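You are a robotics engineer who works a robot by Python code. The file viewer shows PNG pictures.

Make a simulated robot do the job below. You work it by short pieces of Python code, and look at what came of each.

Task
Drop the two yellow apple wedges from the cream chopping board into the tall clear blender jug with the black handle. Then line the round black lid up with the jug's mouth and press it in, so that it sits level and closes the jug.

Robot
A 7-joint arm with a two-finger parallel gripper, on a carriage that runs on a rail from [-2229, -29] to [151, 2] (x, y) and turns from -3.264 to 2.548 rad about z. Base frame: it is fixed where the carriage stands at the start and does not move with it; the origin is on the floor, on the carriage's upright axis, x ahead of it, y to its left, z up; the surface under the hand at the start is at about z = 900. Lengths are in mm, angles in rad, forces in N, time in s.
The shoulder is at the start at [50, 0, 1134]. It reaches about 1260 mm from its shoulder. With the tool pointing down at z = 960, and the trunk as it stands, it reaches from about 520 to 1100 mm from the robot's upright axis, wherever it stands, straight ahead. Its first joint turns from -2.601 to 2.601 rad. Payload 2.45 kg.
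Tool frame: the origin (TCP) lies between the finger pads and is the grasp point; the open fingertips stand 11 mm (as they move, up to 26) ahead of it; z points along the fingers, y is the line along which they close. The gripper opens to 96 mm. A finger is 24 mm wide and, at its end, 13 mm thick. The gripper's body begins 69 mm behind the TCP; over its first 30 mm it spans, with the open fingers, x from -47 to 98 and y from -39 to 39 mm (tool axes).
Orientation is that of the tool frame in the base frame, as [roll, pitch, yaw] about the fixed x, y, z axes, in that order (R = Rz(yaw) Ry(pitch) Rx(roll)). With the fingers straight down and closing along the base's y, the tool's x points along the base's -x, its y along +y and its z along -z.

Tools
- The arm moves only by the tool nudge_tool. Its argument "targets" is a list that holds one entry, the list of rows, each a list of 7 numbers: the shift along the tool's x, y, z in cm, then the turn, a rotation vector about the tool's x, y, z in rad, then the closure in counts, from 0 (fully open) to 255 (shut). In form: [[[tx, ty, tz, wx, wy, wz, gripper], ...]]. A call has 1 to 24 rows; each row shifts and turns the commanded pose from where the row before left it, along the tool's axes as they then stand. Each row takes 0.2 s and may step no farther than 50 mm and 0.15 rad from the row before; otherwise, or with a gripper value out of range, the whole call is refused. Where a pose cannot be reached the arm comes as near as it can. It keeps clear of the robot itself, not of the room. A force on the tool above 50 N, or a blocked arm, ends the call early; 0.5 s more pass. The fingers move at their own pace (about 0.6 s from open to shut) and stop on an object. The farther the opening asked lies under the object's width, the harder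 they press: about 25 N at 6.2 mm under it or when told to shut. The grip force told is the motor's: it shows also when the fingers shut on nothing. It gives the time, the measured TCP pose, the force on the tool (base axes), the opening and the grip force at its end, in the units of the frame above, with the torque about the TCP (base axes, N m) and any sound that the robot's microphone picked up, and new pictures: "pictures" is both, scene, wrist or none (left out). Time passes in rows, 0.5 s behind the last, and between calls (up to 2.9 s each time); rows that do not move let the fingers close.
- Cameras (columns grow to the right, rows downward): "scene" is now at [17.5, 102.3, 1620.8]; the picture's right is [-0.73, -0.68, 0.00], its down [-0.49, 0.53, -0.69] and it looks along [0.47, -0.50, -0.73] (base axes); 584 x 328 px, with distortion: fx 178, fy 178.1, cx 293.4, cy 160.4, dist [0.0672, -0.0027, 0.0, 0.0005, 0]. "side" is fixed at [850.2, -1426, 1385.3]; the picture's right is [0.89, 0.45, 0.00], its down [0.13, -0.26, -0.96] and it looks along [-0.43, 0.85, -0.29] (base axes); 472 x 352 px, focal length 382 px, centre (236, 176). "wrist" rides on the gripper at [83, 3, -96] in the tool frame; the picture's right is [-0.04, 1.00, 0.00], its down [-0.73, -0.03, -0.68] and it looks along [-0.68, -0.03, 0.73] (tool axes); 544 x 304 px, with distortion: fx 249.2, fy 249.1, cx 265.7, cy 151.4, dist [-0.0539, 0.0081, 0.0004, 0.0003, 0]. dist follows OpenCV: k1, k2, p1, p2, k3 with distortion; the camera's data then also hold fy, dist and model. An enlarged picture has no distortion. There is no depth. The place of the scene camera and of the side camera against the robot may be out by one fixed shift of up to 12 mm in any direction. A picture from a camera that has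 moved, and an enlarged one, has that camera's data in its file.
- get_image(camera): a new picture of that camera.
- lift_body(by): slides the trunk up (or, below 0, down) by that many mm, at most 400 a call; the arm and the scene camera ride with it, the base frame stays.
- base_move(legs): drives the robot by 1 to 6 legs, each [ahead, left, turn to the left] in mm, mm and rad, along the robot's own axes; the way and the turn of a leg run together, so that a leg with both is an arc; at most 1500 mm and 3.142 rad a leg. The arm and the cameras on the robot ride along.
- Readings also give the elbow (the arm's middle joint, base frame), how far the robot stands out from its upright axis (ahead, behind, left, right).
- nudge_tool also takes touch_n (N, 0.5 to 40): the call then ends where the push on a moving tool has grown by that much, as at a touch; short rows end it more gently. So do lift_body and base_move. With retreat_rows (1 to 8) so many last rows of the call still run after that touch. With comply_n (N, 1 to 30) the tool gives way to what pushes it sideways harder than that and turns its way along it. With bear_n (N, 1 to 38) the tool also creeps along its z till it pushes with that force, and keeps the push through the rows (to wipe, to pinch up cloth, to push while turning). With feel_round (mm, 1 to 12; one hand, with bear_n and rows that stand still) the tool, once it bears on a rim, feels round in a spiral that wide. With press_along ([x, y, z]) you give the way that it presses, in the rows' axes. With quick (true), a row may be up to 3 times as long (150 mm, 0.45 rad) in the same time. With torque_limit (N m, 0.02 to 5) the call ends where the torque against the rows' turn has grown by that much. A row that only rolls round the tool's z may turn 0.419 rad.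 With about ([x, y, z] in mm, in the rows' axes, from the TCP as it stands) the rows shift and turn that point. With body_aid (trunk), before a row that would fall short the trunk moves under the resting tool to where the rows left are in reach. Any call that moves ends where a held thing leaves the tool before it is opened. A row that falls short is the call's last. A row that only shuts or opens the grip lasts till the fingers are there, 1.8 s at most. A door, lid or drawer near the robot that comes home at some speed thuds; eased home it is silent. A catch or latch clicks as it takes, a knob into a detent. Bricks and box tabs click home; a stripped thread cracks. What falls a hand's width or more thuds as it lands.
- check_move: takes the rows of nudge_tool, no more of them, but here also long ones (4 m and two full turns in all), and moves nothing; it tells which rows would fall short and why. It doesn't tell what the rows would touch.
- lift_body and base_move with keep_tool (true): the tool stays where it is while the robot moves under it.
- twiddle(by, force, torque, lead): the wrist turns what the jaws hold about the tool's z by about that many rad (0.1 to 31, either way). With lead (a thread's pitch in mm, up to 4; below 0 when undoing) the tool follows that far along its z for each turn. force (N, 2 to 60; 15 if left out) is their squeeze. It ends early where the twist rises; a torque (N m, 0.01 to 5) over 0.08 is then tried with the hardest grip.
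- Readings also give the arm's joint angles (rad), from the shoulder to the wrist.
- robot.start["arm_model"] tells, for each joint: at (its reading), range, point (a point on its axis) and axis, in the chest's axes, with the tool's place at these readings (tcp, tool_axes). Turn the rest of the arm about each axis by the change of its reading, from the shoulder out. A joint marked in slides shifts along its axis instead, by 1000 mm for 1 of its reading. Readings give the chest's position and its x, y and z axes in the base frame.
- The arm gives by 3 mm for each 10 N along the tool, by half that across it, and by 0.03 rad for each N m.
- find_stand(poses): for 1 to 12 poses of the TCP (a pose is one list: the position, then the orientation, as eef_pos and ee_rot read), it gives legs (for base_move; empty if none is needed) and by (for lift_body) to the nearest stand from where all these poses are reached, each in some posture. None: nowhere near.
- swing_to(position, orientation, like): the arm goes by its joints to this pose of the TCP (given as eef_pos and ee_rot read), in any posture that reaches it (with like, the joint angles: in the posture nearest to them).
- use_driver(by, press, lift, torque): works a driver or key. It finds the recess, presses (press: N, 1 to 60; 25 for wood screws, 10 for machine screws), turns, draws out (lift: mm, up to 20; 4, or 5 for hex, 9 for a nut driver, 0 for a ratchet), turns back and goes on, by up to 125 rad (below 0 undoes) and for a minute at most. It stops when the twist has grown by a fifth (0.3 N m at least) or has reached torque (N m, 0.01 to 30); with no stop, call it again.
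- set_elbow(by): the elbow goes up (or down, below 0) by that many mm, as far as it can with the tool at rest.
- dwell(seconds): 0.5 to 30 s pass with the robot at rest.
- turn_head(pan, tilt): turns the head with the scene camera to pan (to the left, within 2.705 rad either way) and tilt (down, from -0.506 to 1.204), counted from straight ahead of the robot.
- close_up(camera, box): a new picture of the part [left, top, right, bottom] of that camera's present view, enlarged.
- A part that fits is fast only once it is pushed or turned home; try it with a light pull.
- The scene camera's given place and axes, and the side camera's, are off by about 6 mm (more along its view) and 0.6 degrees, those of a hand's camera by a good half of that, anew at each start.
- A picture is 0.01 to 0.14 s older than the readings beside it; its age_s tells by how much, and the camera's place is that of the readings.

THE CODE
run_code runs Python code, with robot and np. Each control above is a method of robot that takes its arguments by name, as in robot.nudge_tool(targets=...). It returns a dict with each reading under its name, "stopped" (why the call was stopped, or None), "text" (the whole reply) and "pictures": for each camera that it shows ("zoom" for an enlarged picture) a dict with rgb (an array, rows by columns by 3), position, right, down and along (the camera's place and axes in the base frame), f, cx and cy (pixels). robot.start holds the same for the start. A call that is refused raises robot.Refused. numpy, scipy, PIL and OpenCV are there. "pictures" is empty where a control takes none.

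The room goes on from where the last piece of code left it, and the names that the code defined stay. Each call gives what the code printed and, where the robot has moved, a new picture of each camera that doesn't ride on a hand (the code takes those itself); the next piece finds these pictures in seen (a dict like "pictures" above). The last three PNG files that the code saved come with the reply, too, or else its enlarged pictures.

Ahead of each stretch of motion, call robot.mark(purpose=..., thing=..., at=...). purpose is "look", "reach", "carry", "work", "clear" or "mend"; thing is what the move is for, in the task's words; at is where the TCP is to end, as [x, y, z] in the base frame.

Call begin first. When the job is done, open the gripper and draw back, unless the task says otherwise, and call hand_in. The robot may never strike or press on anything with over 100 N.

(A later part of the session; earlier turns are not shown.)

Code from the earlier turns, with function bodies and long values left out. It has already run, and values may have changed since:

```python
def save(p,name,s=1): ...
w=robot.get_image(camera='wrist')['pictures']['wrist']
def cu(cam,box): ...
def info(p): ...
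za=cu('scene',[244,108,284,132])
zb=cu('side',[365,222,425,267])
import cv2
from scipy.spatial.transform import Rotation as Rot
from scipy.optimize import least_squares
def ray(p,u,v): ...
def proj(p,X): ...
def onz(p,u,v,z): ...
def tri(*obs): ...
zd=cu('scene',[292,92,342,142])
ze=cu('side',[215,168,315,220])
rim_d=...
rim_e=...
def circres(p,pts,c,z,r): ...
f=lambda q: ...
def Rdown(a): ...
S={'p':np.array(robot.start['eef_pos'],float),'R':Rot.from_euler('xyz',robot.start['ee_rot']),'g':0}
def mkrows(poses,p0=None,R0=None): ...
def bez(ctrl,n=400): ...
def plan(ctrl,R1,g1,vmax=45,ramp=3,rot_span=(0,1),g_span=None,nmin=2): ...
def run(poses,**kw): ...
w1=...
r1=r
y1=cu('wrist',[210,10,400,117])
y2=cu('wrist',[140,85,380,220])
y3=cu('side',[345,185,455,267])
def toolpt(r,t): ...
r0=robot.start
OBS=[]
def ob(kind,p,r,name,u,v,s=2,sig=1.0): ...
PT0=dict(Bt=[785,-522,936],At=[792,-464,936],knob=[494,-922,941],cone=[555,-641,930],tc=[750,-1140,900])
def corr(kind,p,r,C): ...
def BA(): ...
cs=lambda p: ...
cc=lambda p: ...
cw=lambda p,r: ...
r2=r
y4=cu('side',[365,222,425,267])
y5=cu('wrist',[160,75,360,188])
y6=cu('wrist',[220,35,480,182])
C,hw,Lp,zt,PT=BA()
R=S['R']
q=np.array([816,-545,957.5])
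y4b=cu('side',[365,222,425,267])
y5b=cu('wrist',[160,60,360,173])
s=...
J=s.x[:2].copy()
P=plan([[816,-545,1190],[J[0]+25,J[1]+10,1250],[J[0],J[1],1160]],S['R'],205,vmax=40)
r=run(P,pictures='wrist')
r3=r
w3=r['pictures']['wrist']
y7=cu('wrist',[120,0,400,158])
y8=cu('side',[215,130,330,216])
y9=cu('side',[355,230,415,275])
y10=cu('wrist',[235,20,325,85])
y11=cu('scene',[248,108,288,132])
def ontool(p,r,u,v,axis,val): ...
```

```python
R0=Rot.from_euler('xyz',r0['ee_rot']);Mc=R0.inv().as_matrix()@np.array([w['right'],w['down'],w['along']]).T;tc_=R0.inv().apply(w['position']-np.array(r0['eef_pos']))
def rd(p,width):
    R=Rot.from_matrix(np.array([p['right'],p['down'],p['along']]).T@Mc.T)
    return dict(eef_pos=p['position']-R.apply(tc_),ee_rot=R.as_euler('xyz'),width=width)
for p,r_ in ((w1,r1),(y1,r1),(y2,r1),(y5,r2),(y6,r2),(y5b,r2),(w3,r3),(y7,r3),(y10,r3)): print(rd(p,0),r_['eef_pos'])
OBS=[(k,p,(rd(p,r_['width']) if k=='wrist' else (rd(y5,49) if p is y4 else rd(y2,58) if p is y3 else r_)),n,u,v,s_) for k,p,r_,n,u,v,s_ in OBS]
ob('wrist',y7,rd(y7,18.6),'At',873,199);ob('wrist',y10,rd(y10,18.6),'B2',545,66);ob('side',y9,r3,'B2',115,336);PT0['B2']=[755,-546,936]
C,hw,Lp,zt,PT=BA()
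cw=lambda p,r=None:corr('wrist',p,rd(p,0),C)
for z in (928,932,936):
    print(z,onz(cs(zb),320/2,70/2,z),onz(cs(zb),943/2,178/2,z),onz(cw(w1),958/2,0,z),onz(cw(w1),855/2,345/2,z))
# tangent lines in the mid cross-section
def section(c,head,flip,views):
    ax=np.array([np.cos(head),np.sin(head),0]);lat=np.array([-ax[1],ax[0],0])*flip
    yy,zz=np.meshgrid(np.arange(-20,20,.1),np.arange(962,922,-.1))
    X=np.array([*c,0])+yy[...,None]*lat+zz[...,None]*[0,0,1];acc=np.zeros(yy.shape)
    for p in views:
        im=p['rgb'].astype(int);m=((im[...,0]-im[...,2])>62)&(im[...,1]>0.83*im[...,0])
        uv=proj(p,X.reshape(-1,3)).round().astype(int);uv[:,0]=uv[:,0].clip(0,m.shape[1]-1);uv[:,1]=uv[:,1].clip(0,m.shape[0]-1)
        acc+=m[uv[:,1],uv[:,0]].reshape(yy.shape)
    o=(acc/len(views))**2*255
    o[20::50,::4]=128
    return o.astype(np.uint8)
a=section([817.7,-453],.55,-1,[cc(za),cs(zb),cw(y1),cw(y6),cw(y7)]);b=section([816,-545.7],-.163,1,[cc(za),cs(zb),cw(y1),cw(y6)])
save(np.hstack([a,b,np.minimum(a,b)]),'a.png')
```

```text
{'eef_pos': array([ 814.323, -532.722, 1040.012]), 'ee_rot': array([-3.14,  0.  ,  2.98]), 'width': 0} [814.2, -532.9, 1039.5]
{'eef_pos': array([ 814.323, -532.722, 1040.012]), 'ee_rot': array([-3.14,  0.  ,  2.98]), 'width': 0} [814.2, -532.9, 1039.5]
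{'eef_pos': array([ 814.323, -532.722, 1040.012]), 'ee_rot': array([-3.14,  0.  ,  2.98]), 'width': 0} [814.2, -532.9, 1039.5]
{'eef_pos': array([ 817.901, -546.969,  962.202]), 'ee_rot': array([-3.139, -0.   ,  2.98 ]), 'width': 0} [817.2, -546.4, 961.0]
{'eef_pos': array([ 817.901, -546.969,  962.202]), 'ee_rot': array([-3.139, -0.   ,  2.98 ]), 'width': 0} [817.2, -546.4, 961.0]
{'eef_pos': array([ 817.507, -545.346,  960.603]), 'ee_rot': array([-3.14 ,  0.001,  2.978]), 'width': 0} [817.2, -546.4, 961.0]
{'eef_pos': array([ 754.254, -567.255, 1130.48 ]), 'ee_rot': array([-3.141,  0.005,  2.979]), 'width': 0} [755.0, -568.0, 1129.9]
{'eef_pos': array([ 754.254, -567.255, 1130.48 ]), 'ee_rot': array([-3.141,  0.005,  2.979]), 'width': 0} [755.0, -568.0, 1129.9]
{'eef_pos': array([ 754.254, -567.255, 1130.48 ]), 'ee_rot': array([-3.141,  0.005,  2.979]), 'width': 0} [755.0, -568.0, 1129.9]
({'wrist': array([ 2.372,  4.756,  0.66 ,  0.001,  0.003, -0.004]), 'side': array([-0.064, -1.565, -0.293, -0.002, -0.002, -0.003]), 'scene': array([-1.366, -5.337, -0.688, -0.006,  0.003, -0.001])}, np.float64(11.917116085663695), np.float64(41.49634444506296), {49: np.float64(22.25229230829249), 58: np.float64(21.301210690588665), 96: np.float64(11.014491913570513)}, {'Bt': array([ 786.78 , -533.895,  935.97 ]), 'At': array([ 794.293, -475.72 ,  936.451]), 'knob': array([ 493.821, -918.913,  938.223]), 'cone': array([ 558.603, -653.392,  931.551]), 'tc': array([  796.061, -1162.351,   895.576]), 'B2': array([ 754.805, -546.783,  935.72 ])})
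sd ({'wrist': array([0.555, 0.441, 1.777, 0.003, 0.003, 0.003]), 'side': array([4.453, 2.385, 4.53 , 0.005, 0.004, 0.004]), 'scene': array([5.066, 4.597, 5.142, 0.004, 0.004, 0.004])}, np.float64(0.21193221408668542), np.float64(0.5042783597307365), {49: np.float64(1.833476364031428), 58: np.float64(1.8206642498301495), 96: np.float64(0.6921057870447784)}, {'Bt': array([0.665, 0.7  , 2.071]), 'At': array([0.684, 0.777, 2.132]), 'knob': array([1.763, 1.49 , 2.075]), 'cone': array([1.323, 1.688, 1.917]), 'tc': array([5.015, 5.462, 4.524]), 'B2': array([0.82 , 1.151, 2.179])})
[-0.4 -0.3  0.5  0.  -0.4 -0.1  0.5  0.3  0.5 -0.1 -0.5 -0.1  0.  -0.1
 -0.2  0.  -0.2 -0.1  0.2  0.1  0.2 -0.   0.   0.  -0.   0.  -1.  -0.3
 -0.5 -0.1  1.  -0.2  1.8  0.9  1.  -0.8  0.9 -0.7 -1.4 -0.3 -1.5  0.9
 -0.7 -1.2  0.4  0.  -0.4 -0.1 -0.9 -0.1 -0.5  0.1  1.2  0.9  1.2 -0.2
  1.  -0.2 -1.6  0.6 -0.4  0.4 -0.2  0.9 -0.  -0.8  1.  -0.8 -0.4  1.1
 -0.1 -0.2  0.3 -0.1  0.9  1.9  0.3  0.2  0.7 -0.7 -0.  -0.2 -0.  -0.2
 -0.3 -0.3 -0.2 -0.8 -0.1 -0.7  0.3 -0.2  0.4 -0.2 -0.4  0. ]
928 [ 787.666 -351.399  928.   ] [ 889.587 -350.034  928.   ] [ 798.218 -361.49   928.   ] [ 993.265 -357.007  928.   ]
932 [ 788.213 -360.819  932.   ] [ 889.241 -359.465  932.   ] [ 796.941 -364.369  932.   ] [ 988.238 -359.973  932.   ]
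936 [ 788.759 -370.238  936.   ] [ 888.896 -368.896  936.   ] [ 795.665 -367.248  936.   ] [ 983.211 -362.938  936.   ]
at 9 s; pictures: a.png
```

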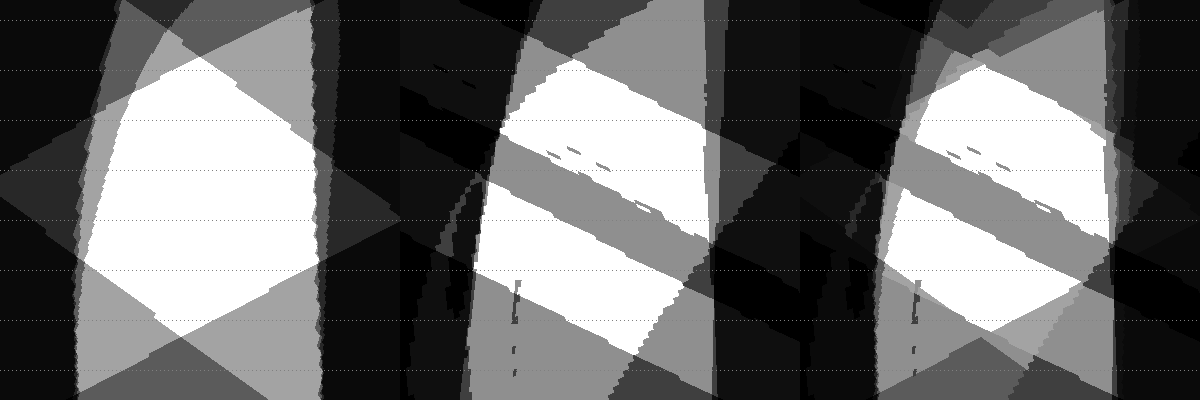

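```python
for z in (929,932):
    print('edge side',[onz(cs(y9),u/2,v/2,z) for u,v in ((422,0),(342,292),(297,450),(226,703))])
print('edge wrist bottom',[onz(cw(y10),u/2,v/2,z) for z in (917,921) for u,v in ((0,364),(1087,134))])
out=[(545,66),(497,106),(462,152),(438,202),(423,255),(416,310),(421,370),(437,425),(465,478),(500,522),(545,555),(580,560),(612,545),(620,500),(612,400),(603,270),(594,155),(584,106)]
X=np.array([onz(cw(y10),u/2,v/2,936) for u,v in out]);print(X.round(1))
print(cv2.minAreaRect(X[:,:2].astype(np.float32)))
rr=rd(y5b,23.7)
print(ontool(y5b,rr,318/1.5,180/1.5,0,12),ontool(y5b,rr,480/1.5,175/1.5,0,12))
```

```text
edge side [array([ 781.766, -382.603,  929.   ]), array([ 783.217, -502.632,  929.   ]), array([ 783.657, -558.415,  929.   ]), array([ 784.41 , -636.884,  929.   ])]
edge side [array([ 782.216, -389.477,  932.   ]), array([ 783.657, -508.717,  932.   ]), array([ 784.094, -564.133,  932.   ]), array([ 784.842, -642.086,  932.   ])]
edge wrist bottom [array([ 783.145, -625.894,  917.   ]), array([ 782.031, -480.009,  917.   ]), array([ 781.698, -624.857,  921.   ]), array([ 780.598, -480.859,  921.   ])]
[[ 755.  -546.7  936. ]
 [ 758.2 -553.   936. ]
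 [ 762.5 -558.   936. ]
 [ 767.6 -562.   936. ]
 [ 773.5 -565.   936. ]
 [ 780.  -567.2  936. ]
 [ 787.7 -568.1  936. ]
 [ 795.2 -567.4  936. ]
 [ 803.1 -565.1  936. ]
 [ 810.1 -561.6  936. ]
 [ 816.  -556.4  936. ]
 [ 817.7 -551.9  936. ]
 [ 816.3 -547.3  936. ]
 [ 810.2 -545.3  936. ]
 [ 796.4 -544.5  936. ]
 [ 779.7 -543.3  936. ]
 [ 766.  -542.5  936. ]
 [ 760.2 -542.8  936. ]]
((785.8712768554688, -555.8328857421875), (24.167177200317383, 62.90013885498047), 86.2052001953125)
[ 12.    -10.621  23.647] [12.    11.712 23.649]
at 9 s; pictures: none, as the robot has not moved
```

```python
robot.mark(purpose='mend',thing='yellow apple wedge',at=[768.5,-555.3,952])
r=run(plan([[768.5,-555.3,1060],[768.5,-555.3,985]],Rdown(0),135,vmax=35,g_span=(0,.5)),pictures='wrist');r4=r
y12=cu('side',[350,225,410,270]);y13=cu('wrist',[160,40,360,153])
save(y12,'a.png',2);save(y13,'b.png',2)
print(rd(y13,0))
```

```text
time: 11.4
eef_pos: [769.7, -554.6, 984.9]
ee_rot: [-3.141, -0.001, 3.139]
wrist_force: [0.7, -0.6, 0.1]
wrist_torque: [-0.04, 0.01, 0.02]
width: 45.1
grip_force: 0.0
joint angles: [0.656, 1.646, 0.222, 0.23, 0.0, -1.648, -0.653]
elbow: [690.3, -494.0, 1192.6]
joints allow a turn about the tool's z of: [3.665, -2.269]
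trunk travel left (down, up): [-639.0, 71.0]
robot x, y, heading: [1.9, 1.7, -0.002]
stands out: [822.0, 2441.0, 265.0, 607.0]
chest position: [-0.6, 0.4, 1133.7]
chest axes: [[1.0, 0.0, 0.0], [0.0, 1.0, 0.0], [0.0, 0.0, 1.0]]
head pan, tilt: [-0.826, 0.815]
cmd [ 768.5 -555.3  985. ] [3.142 0.    3.142]
{'eef_pos': array([ 768.337, -553.116,  985.953]), 'ee_rot': array([-3.141, -0.001,  3.138]), 'width': 0}
at 11 s; pictures: scene, side, a.png, b.png
```

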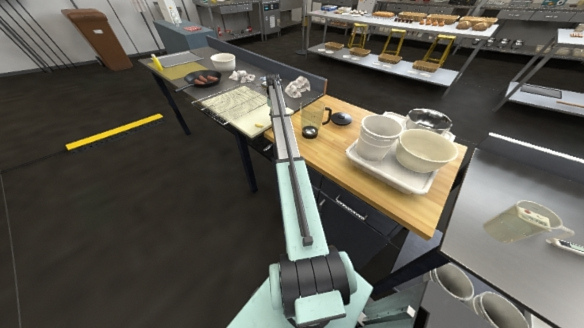

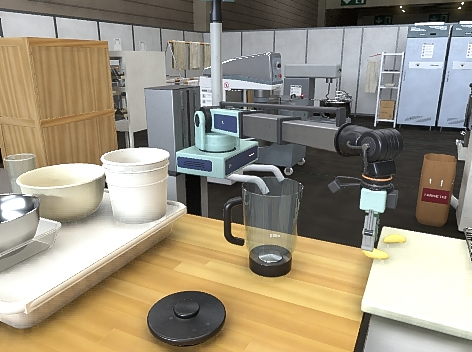

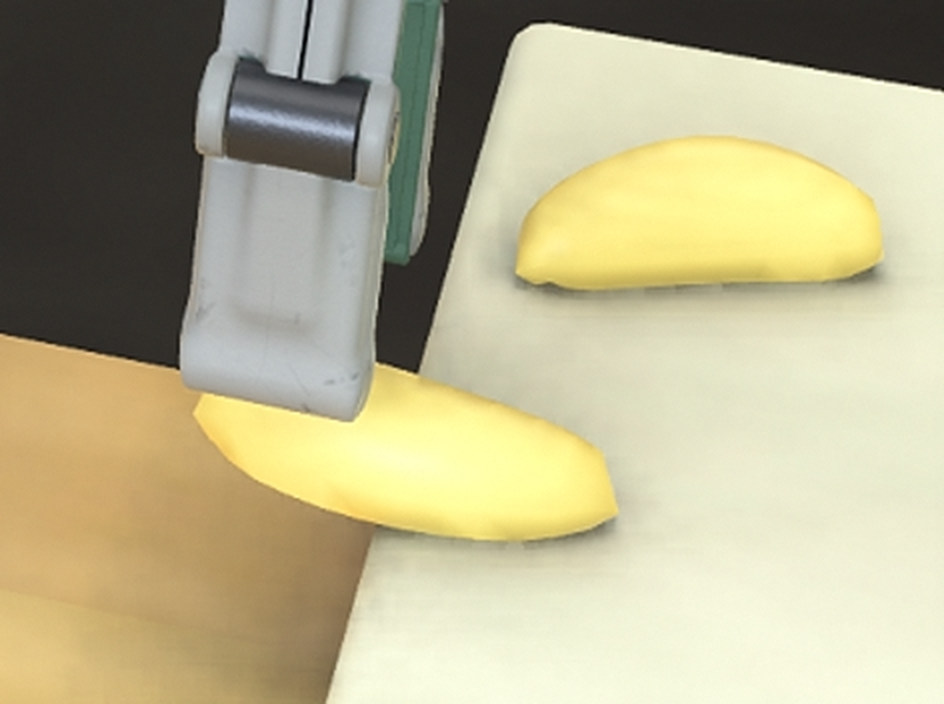

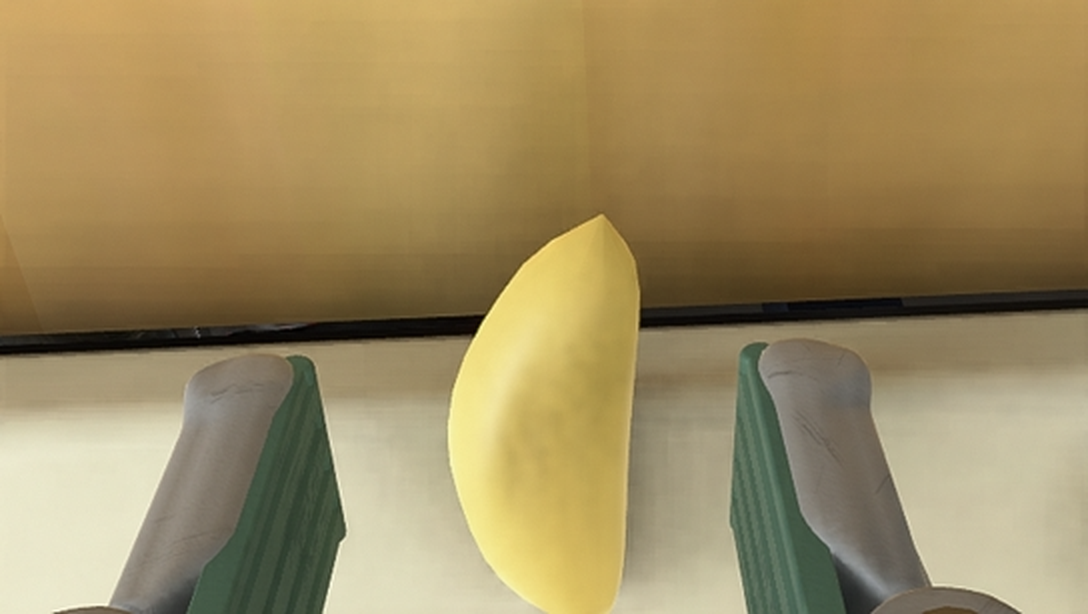

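```python
def ony(p,u,v,y):
    o,d=ray(p,u,v);return o+d*(y-o[1])/d[1]
f1=ony(cs(y12),409/2,260/2,-555+22.5);f2=ony(cs(y12),374/2,365/2,-555-22.5)
e=[onz(cs(y12),u/2,v/2,931) for u,v in ((420,372),(373,530),(326,703))]
print(f1,f2,e)
if max(f1[0],f2[0])<782.3:
    r=run(plan([[768.5,-555.3,952]],Rdown(0),135,vmax=10),pictures='wrist')
    y14=cu('side',[350,225,410,270]);y15=cu('wrist',[160,80,360,193])
    save(y14,'a.png',2);save(y15,'b.png',2)
```

```text
[ 781.848 -532.5    961.741] [ 782.241 -577.5    965.241] [array([ 783.56 , -507.332,  931.   ]), array([ 783.726, -562.942,  931.   ]), array([ 784.46 , -617.483,  931.   ])]
time: 13.2
eef_pos: [768.4, -554.2, 952.4]
ee_rot: [-3.141, -0.001, 3.139]
wrist_force: [-0.3, 0.6, -0.1]
wrist_torque: [0.03, -0.01, -0.03]
width: 45.1
grip_force: 0.1
joint angles: [0.658, 1.609, 0.22, 0.229, 0.0, -1.611, -0.654]
elbow: [691.6, -496.9, 1164.5]
joints allow a turn about the tool's z of: [3.665, -2.269]
trunk travel left (down, up): [-639.0, 71.0]
robot x, y, heading: [1.9, 1.7, -0.002]
stands out: [821.0, 2441.0, 265.0, 607.0]
chest position: [-0.6, 0.4, 1133.7]
chest axes: [[1.0, 0.0, 0.0], [0.0, 1.0, 0.0], [0.0, 0.0, 1.0]]
head pan, tilt: [-0.826, 0.815]
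cmd [ 768.5 -555.3  952. ] [3.142 0.    3.142]
at 13 s; pictures: scene, side, a.png, b.png
```

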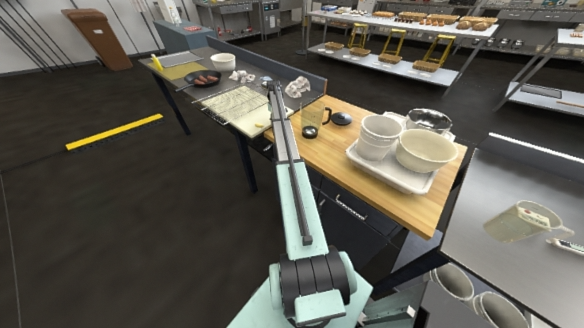

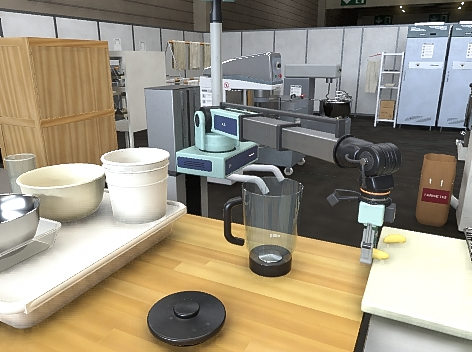

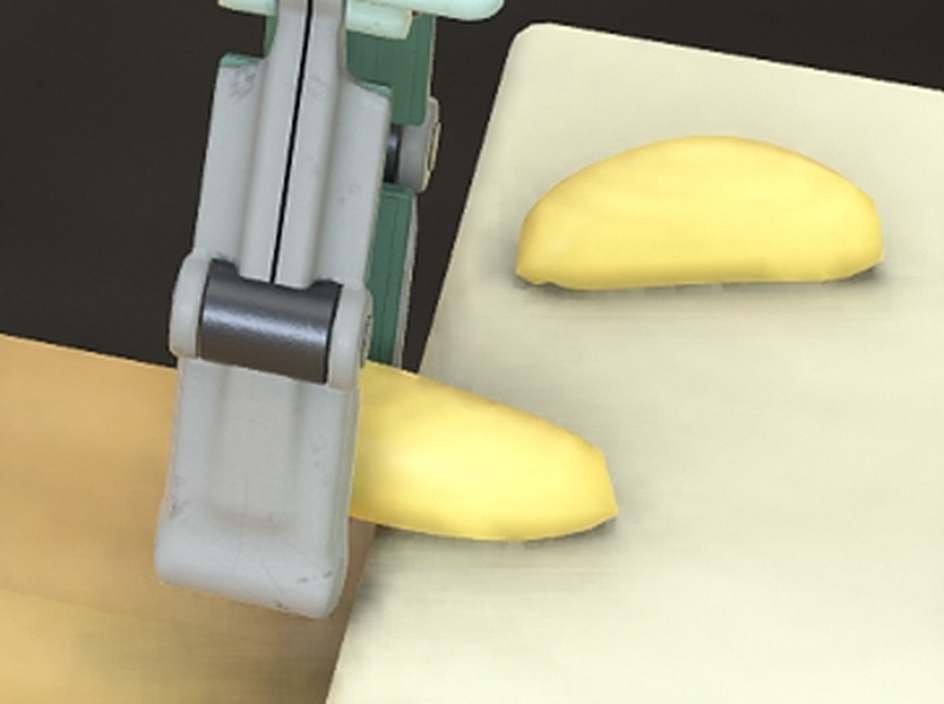

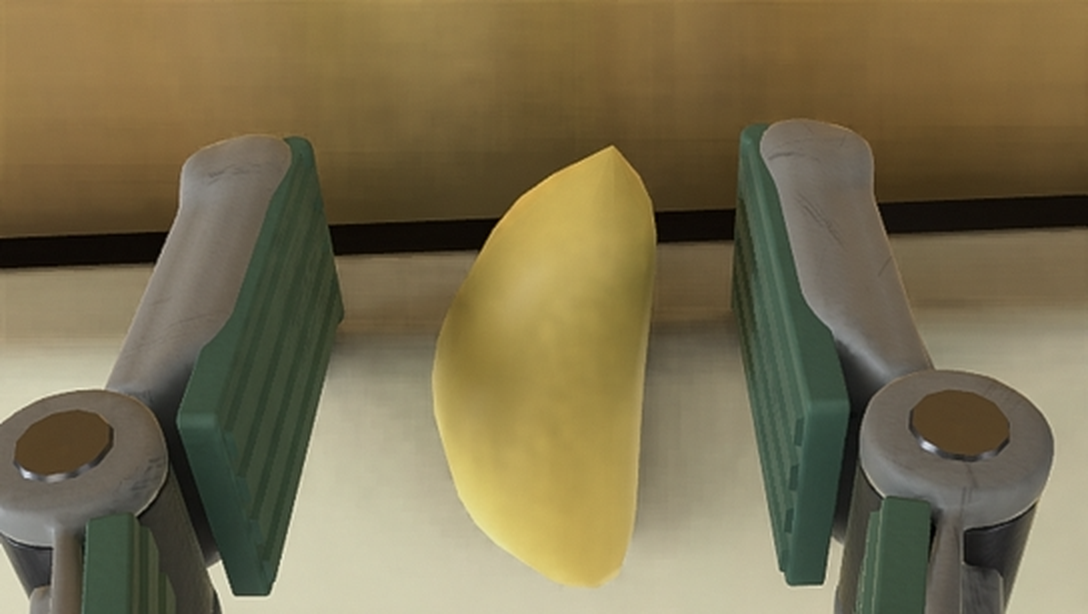

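```python
R=S['R'];q=S['p']
r=run([(q,R,170),(q,R,205),(q,R,205)],pictures='wrist')
y16=cu('side',[350,225,410,270]);y17=cu('wrist',[160,80,360,193])
save(y16,'a.png',2);save(y17,'b.png',2)
```

```text
time: 14.6
eef_pos: [768.5, -554.1, 952.2]
ee_rot: [-3.141, -0.001, 3.139]
wrist_force: [0.3, 0.0, -0.6]
mean force: [0.08, -0.11, -0.14]
wrist_torque: [0.01, -0.02, -0.02]
width: 21.7
grip_force: 6.7
joint angles: [0.658, 1.609, 0.22, 0.229, 0.0, -1.611, -0.654]
elbow: [692.4, -494.1, 1164.2]
joints allow a turn about the tool's z of: [3.665, -2.269]
trunk travel left (down, up): [-639.0, 71.0]
robot x, y, heading: [1.9, 1.7, -0.002]
stands out: [821.0, 2441.0, 265.0, 607.0]
chest position: [-0.6, 0.4, 1133.7]
chest axes: [[1.0, 0.0, 0.0], [0.0, 1.0, 0.0], [0.0, 0.0, 1.0]]
head pan, tilt: [-0.826, 0.815]
cmd [ 768.5 -555.3  952. ] [3.142 0.    3.142]
at 15 s; pictures: scene, side, a.png, b.png
```

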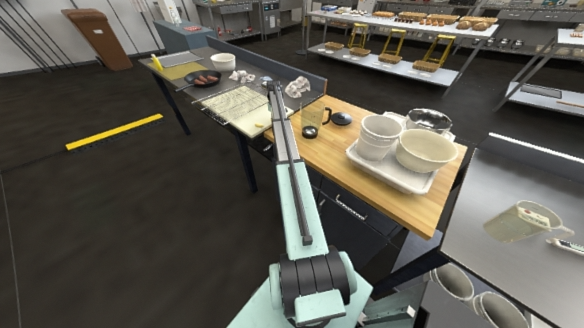

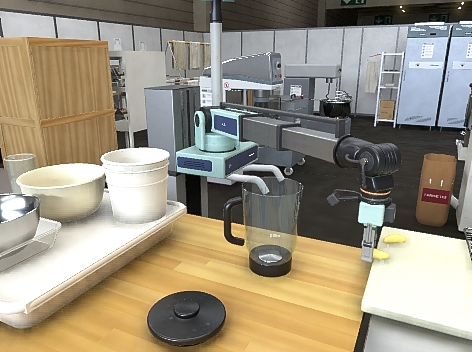

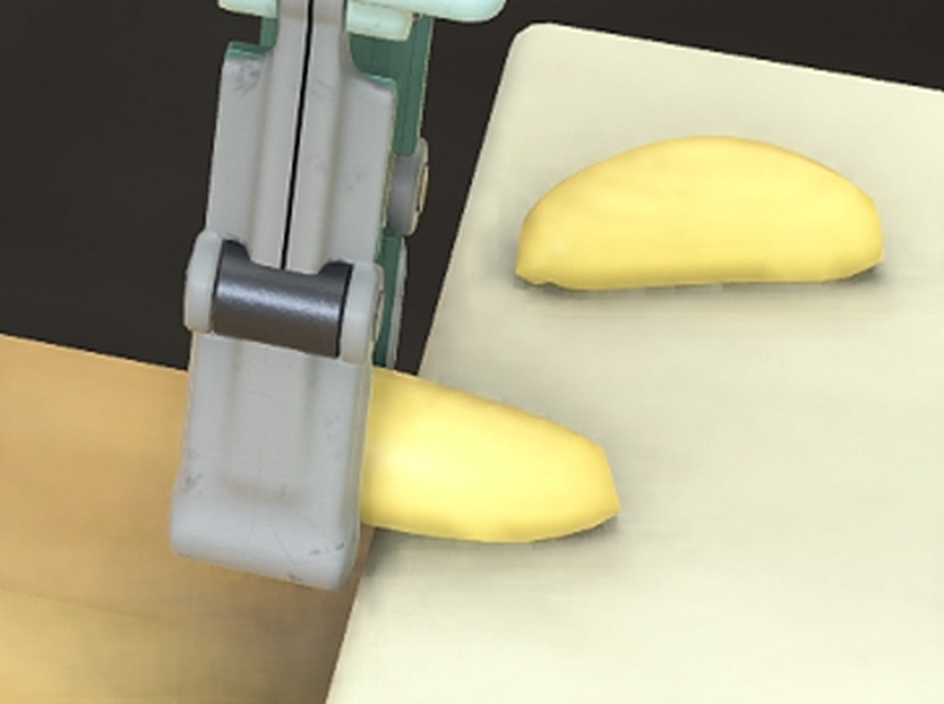

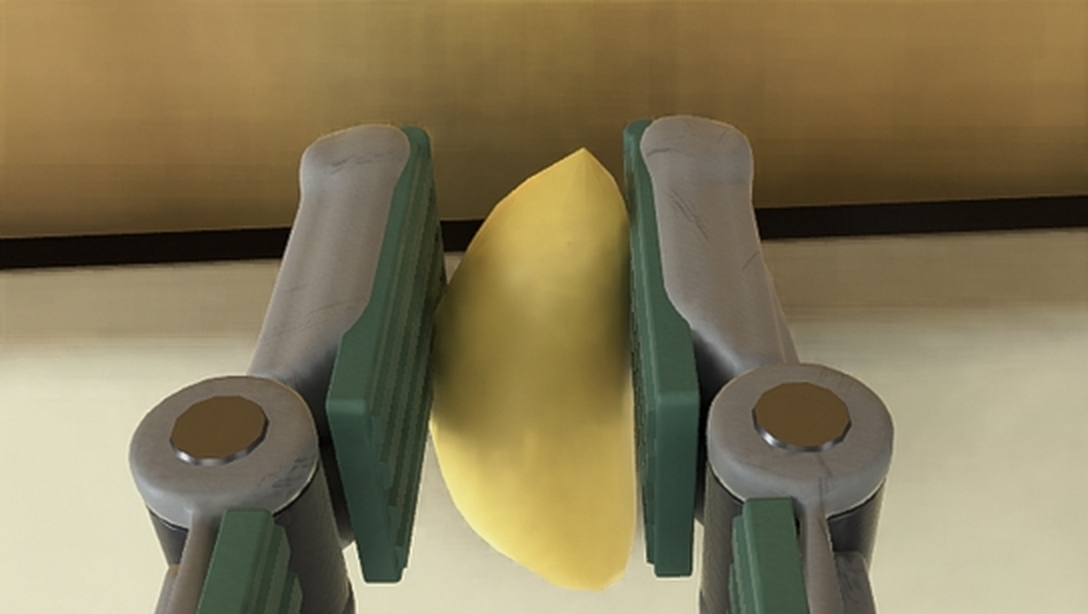

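```python
robot.mark(purpose='carry',thing='yellow apple wedge',at=[541,-652,1065])
r=run(plan([[768.5,-555.3,985]],Rdown(0),205,vmax=14),pictures='wrist')
y18=cu('side',[350,215,410,260]);y19=cu('wrist',[160,80,360,193])
save(y18,'a.png',2);save(y19,'b.png',2)
```

```text
time: 15.9
eef_pos: [768.9, -556.1, 985.5]
ee_rot: [-3.141, -0.001, 3.139]
wrist_force: [0.8, 0.1, -0.1]
wrist_torque: [-0.01, 0.02, 0.02]
width: 21.7
grip_force: 6.5
joint angles: [0.658, 1.646, 0.222, 0.23, 0.0, -1.648, -0.654]
elbow: [691.2, -496.9, 1194.4]
joints allow a turn about the tool's z of: [3.665, -2.269]
trunk travel left (down, up): [-639.0, 71.0]
robot x, y, heading: [1.9, 1.7, -0.002]
stands out: [820.0, 2441.0, 265.0, 608.0]
chest position: [-0.6, 0.4, 1133.7]
chest axes: [[1.0, 0.0, 0.0], [0.0, 1.0, 0.0], [0.0, 0.0, 1.0]]
head pan, tilt: [-0.826, 0.815]
cmd [ 768.5 -555.3  985. ] [3.142 0.    3.142]
at 16 s; pictures: scene, side, a.png, b.png
```

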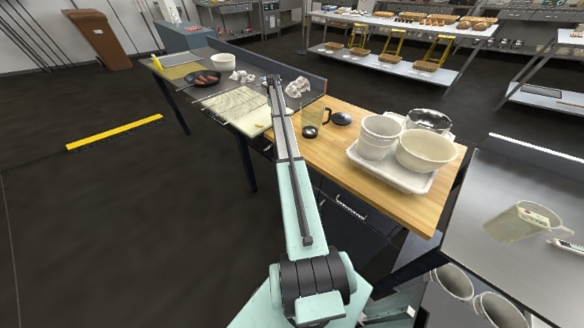

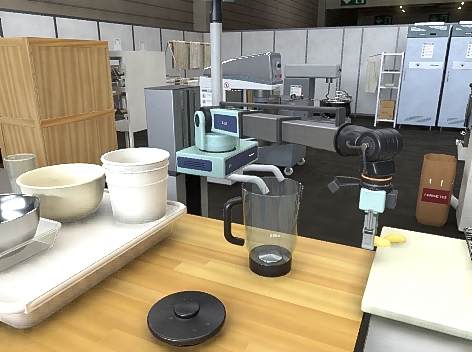

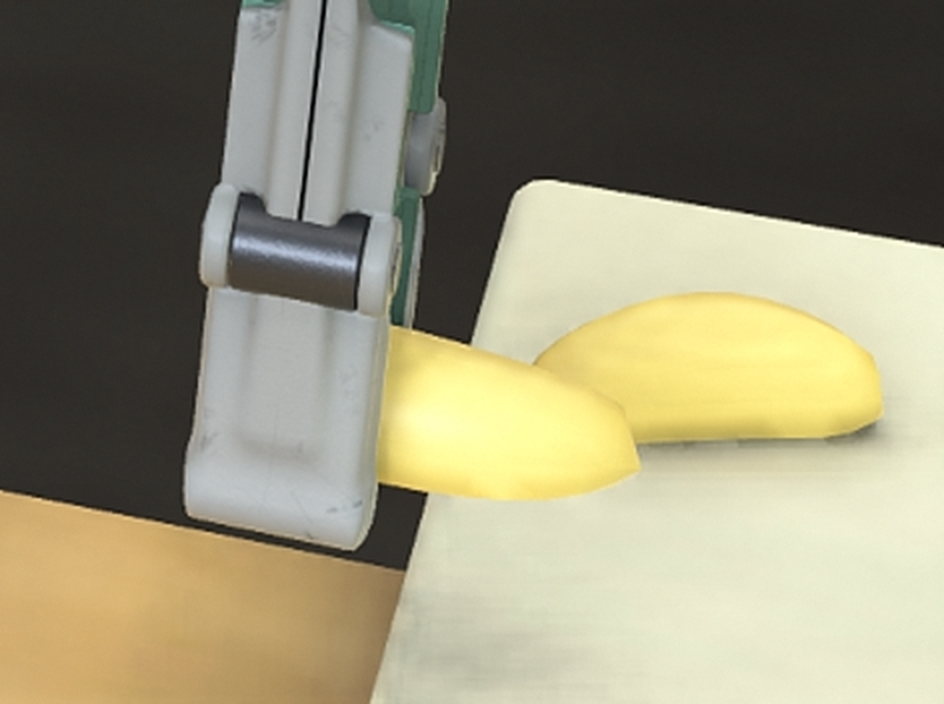

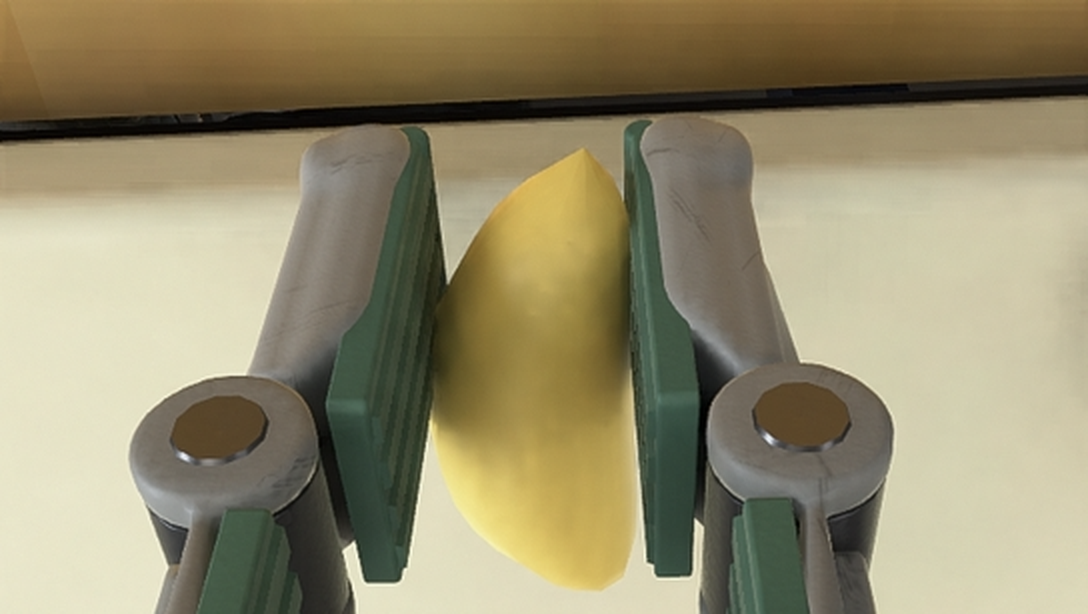

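```python
J=np.array([557.,-652.])
P=plan([[768.5,-555.3,1180],[570,-640,1250],[543,-652,1160]],Rdown(0),205,vmax=34)
print(np.array([[*p[0],np.linalg.norm(p[0][:2]-J)] for p in P]).round())
assert all(p[0][2]>1155 for p in P if np.linalg.norm(p[0][:2]-J)<125)
r=run(P,pictures='wrist');r5=r;w5=r['pictures']['wrist']
y20=cu('wrist',[120,0,400,158]);y21=cu('side',[215,130,330,216])
save(w5,'a.png',2);save(y20,'b.png',2);save(y21,'c.png',2)
```

```text
[[ 768. -555.  992.  232.]
 [ 767. -556. 1010.  231.]
 [ 763. -558. 1038.  227.]
 [ 755. -561. 1068.  218.]
 [ 743. -566. 1096.  205.]
 [ 727. -573. 1123.  188.]
 [ 708. -581. 1146.  167.]
 [ 686. -591. 1166.  143.]
 [ 661. -601. 1182.  116.]
 [ 634. -613. 1193.   86.]
 [ 606. -625. 1199.   56.]
 [ 577. -637. 1195.   25.]
 [ 555. -647. 1181.    6.]
 [ 545. -651. 1167.   12.]
 [ 543. -652. 1160.   14.]]
time: 19.4
eef_pos: [543.2, -651.5, 1160.3]
ee_rot: [3.14, -0.001, 3.139]
wrist_force: [-0.1, 0.1, -1.1]
wrist_torque: [-0.01, 0.0, 0.03]
width: 21.7
grip_force: 6.7
joint angles: [0.923, 1.859, 0.192, 0.201, 0.0, -1.861, -0.92]
elbow: [482.9, -573.0, 1348.1]
joints allow a turn about the tool's z of: [3.84, -2.094]
trunk travel left (down, up): [-639.0, 71.0]
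robot x, y, heading: [1.9, 1.7, -0.002]
stands out: [595.0, 2441.0, 265.0, 703.0]
chest position: [-0.6, 0.4, 1133.7]
chest axes: [[1.0, 0.0, 0.0], [0.0, 1.0, 0.0], [0.0, 0.0, 1.0]]
head pan, tilt: [-0.826, 0.815]
cmd [ 543. -652. 1160.] [3.142 0.    3.142]
at 19 s; pictures: scene, side, a.png, b.png, c.png
```

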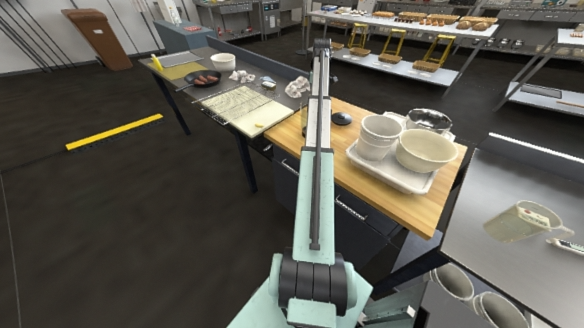

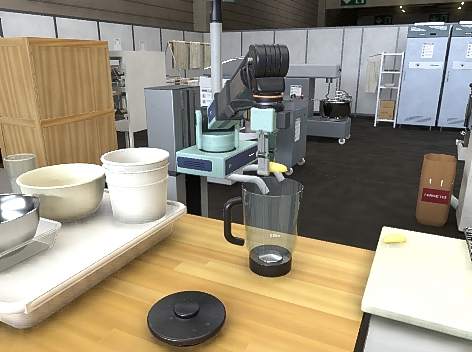

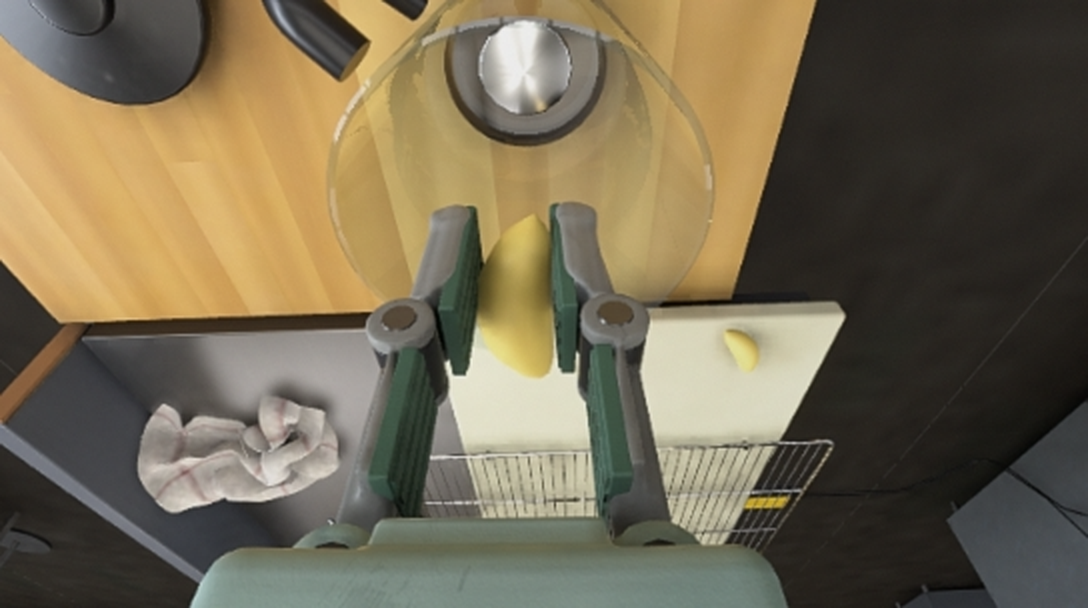

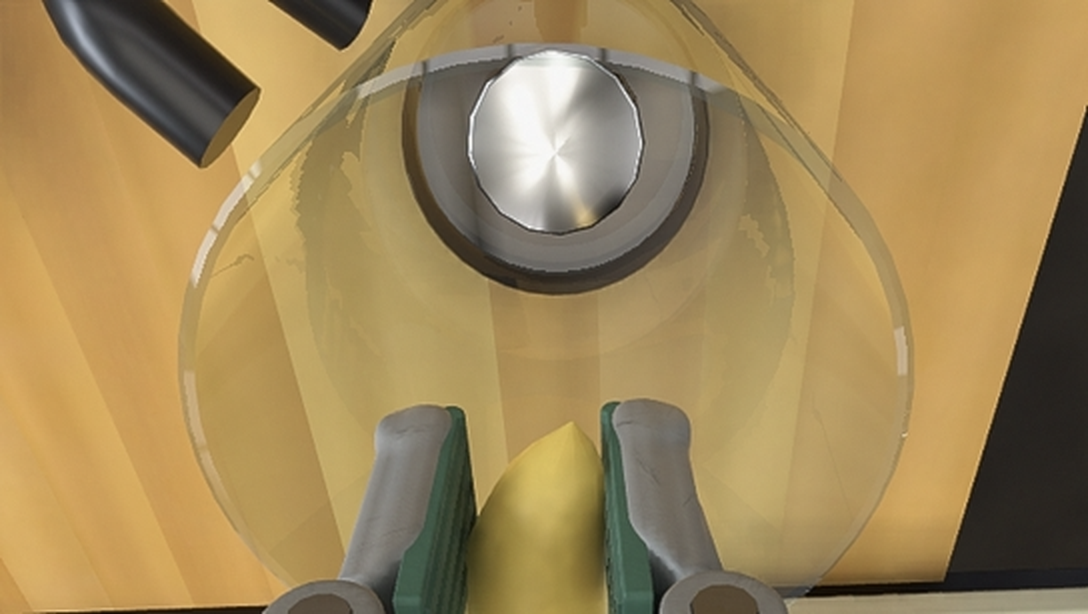

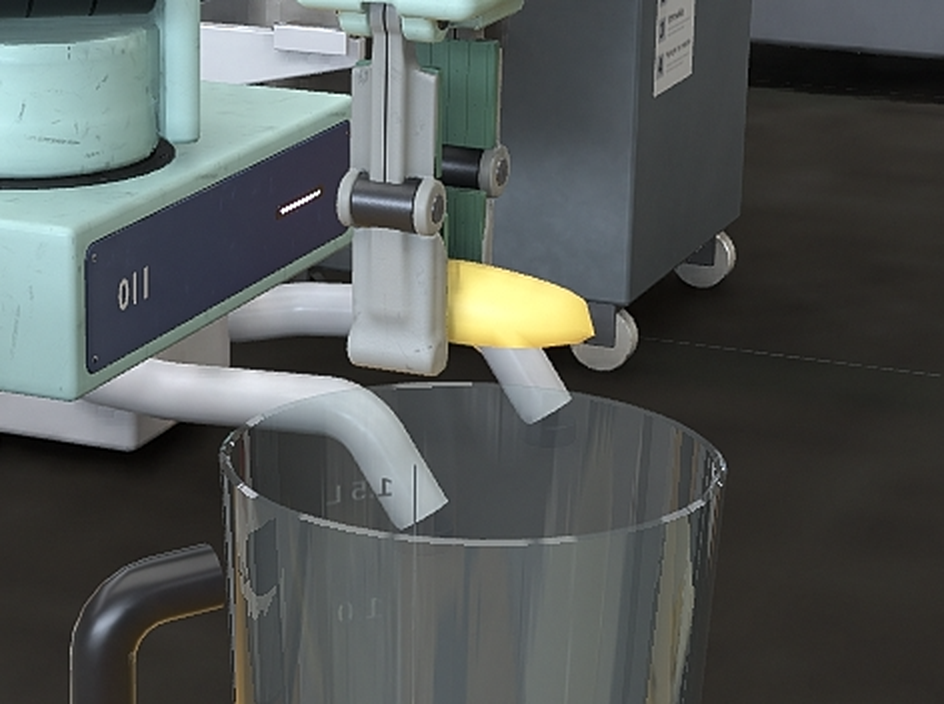

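```python
rim_w=np.array([(178,355),(187,283),(213,217),(259,161),(342,93),(424,60),(510,44),(600,46),(695,70),(835,165),(878,226),(903,300),(914,372),(904,452),(870,534),(818,595),(287,586),(243,540),(200,468)])/2
s=least_squares(lambda q:np.r_[circres(cw(y20),rim_w,q[:2],q[2],q[3]),.3*circres(cs(ze),rim_e,q[:2],q[2],q[3])],[555,-641,1110,70]);print(s.x,s.fun.round(1))
assert np.linalg.norm(s.x[:2]-J)<6 and abs(s.x[2]-1105)<6
P=plan([[543,-652,1068]],Rdown(0),205,vmax=26,ramp=2)
q,R=P[-1][:2]
r=run(P+[(q,R,205),(q,R,145),(q,R,145)],pictures='wrist');r6=r;w6=r['pictures']['wrist']
y22=cu('side',[200,160,340,290])
save(w6,'a.png',2);save(y22,'b.png',2)
```

```text
[ 558.93  -651.565 1105.457   68.933] [-0.1  0.2  0.5 -0.1  0.2 -0.  -0.   0.   0.1 -0.1 -0.4 -1.1 -0.8 -0.4
  0.8  1.4 -0.9 -0.6 -0.3  0.8  0.6  1.3  0.8  0.3 -0.1 -0.4 -0.1  0.3
  0.6  0.5  0.3  0.4  0.3]
time: 21.5
eef_pos: [542.6, -652.2, 1068.2]
ee_rot: [3.14, -0.001, 3.139]
wrist_force: [0.1, -0.2, -0.1]
mean force: [0.26, -0.01, -0.17]
wrist_torque: [-0.02, 0.02, -0.03]
width: 41.3
grip_force: 0.2
joint angles: [0.923, 1.754, 0.182, 0.188, -0.002, -1.756, -0.92]
elbow: [485.1, -574.0, 1266.4]
joints allow a turn about the tool's z of: [3.84, -2.094]
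trunk travel left (down, up): [-639.0, 71.0]
robot x, y, heading: [1.9, 1.7, -0.002]
stands out: [595.0, 2441.0, 265.0, 704.0]
chest position: [-0.6, 0.4, 1133.7]
chest axes: [[1.0, 0.0, 0.0], [0.0, 1.0, 0.0], [0.0, 0.0, 1.0]]
head pan, tilt: [-0.826, 0.815]
cmd [ 543. -652. 1068.] [3.142 0.    3.142]
at 22 s; pictures: scene, side, a.png, b.png
```

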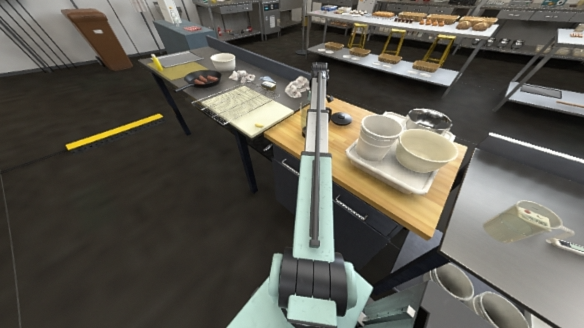

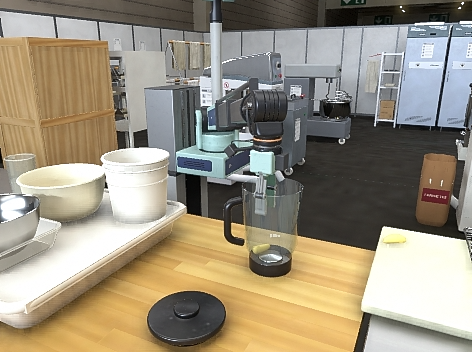

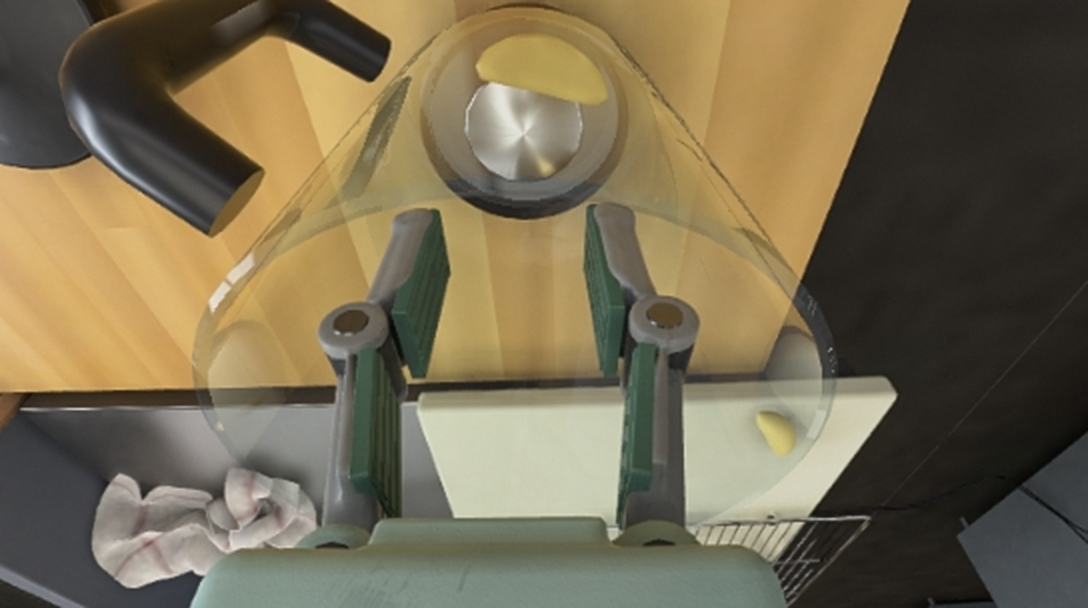

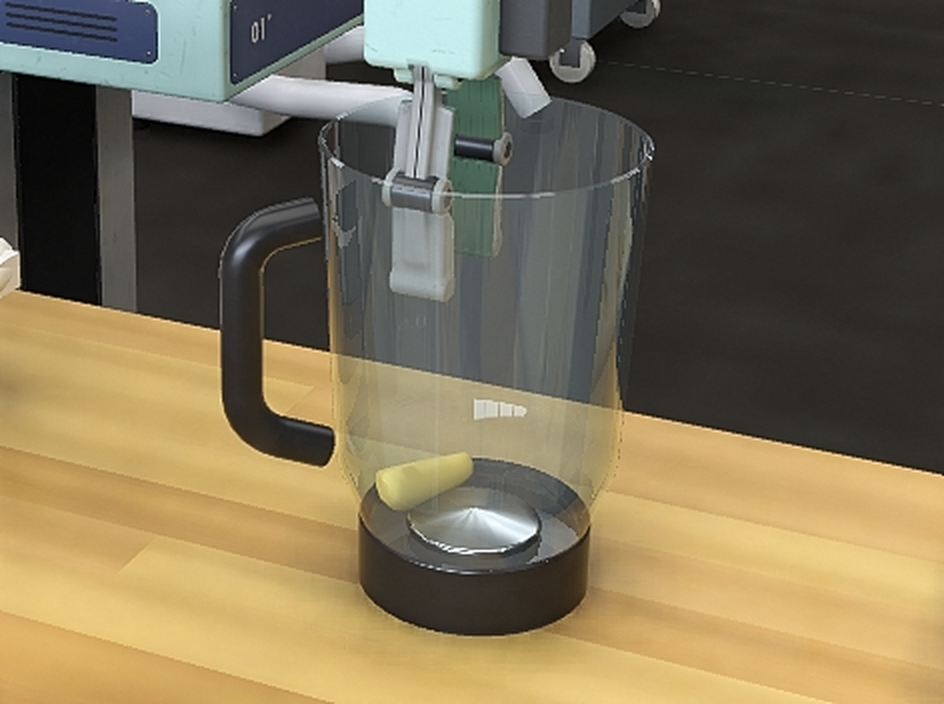

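```python
y23=cu('wrist',[85,75,430,270]);y24=cu('side',[242,236,282,266]);y25=cu('wrist',[205,0,320,100])
save(y23,'a.png',2);save(y24,'b.png',2);save(y25,'c.png',2)
```

```text
at 22 s; pictures: a.png, b.png, c.png
```

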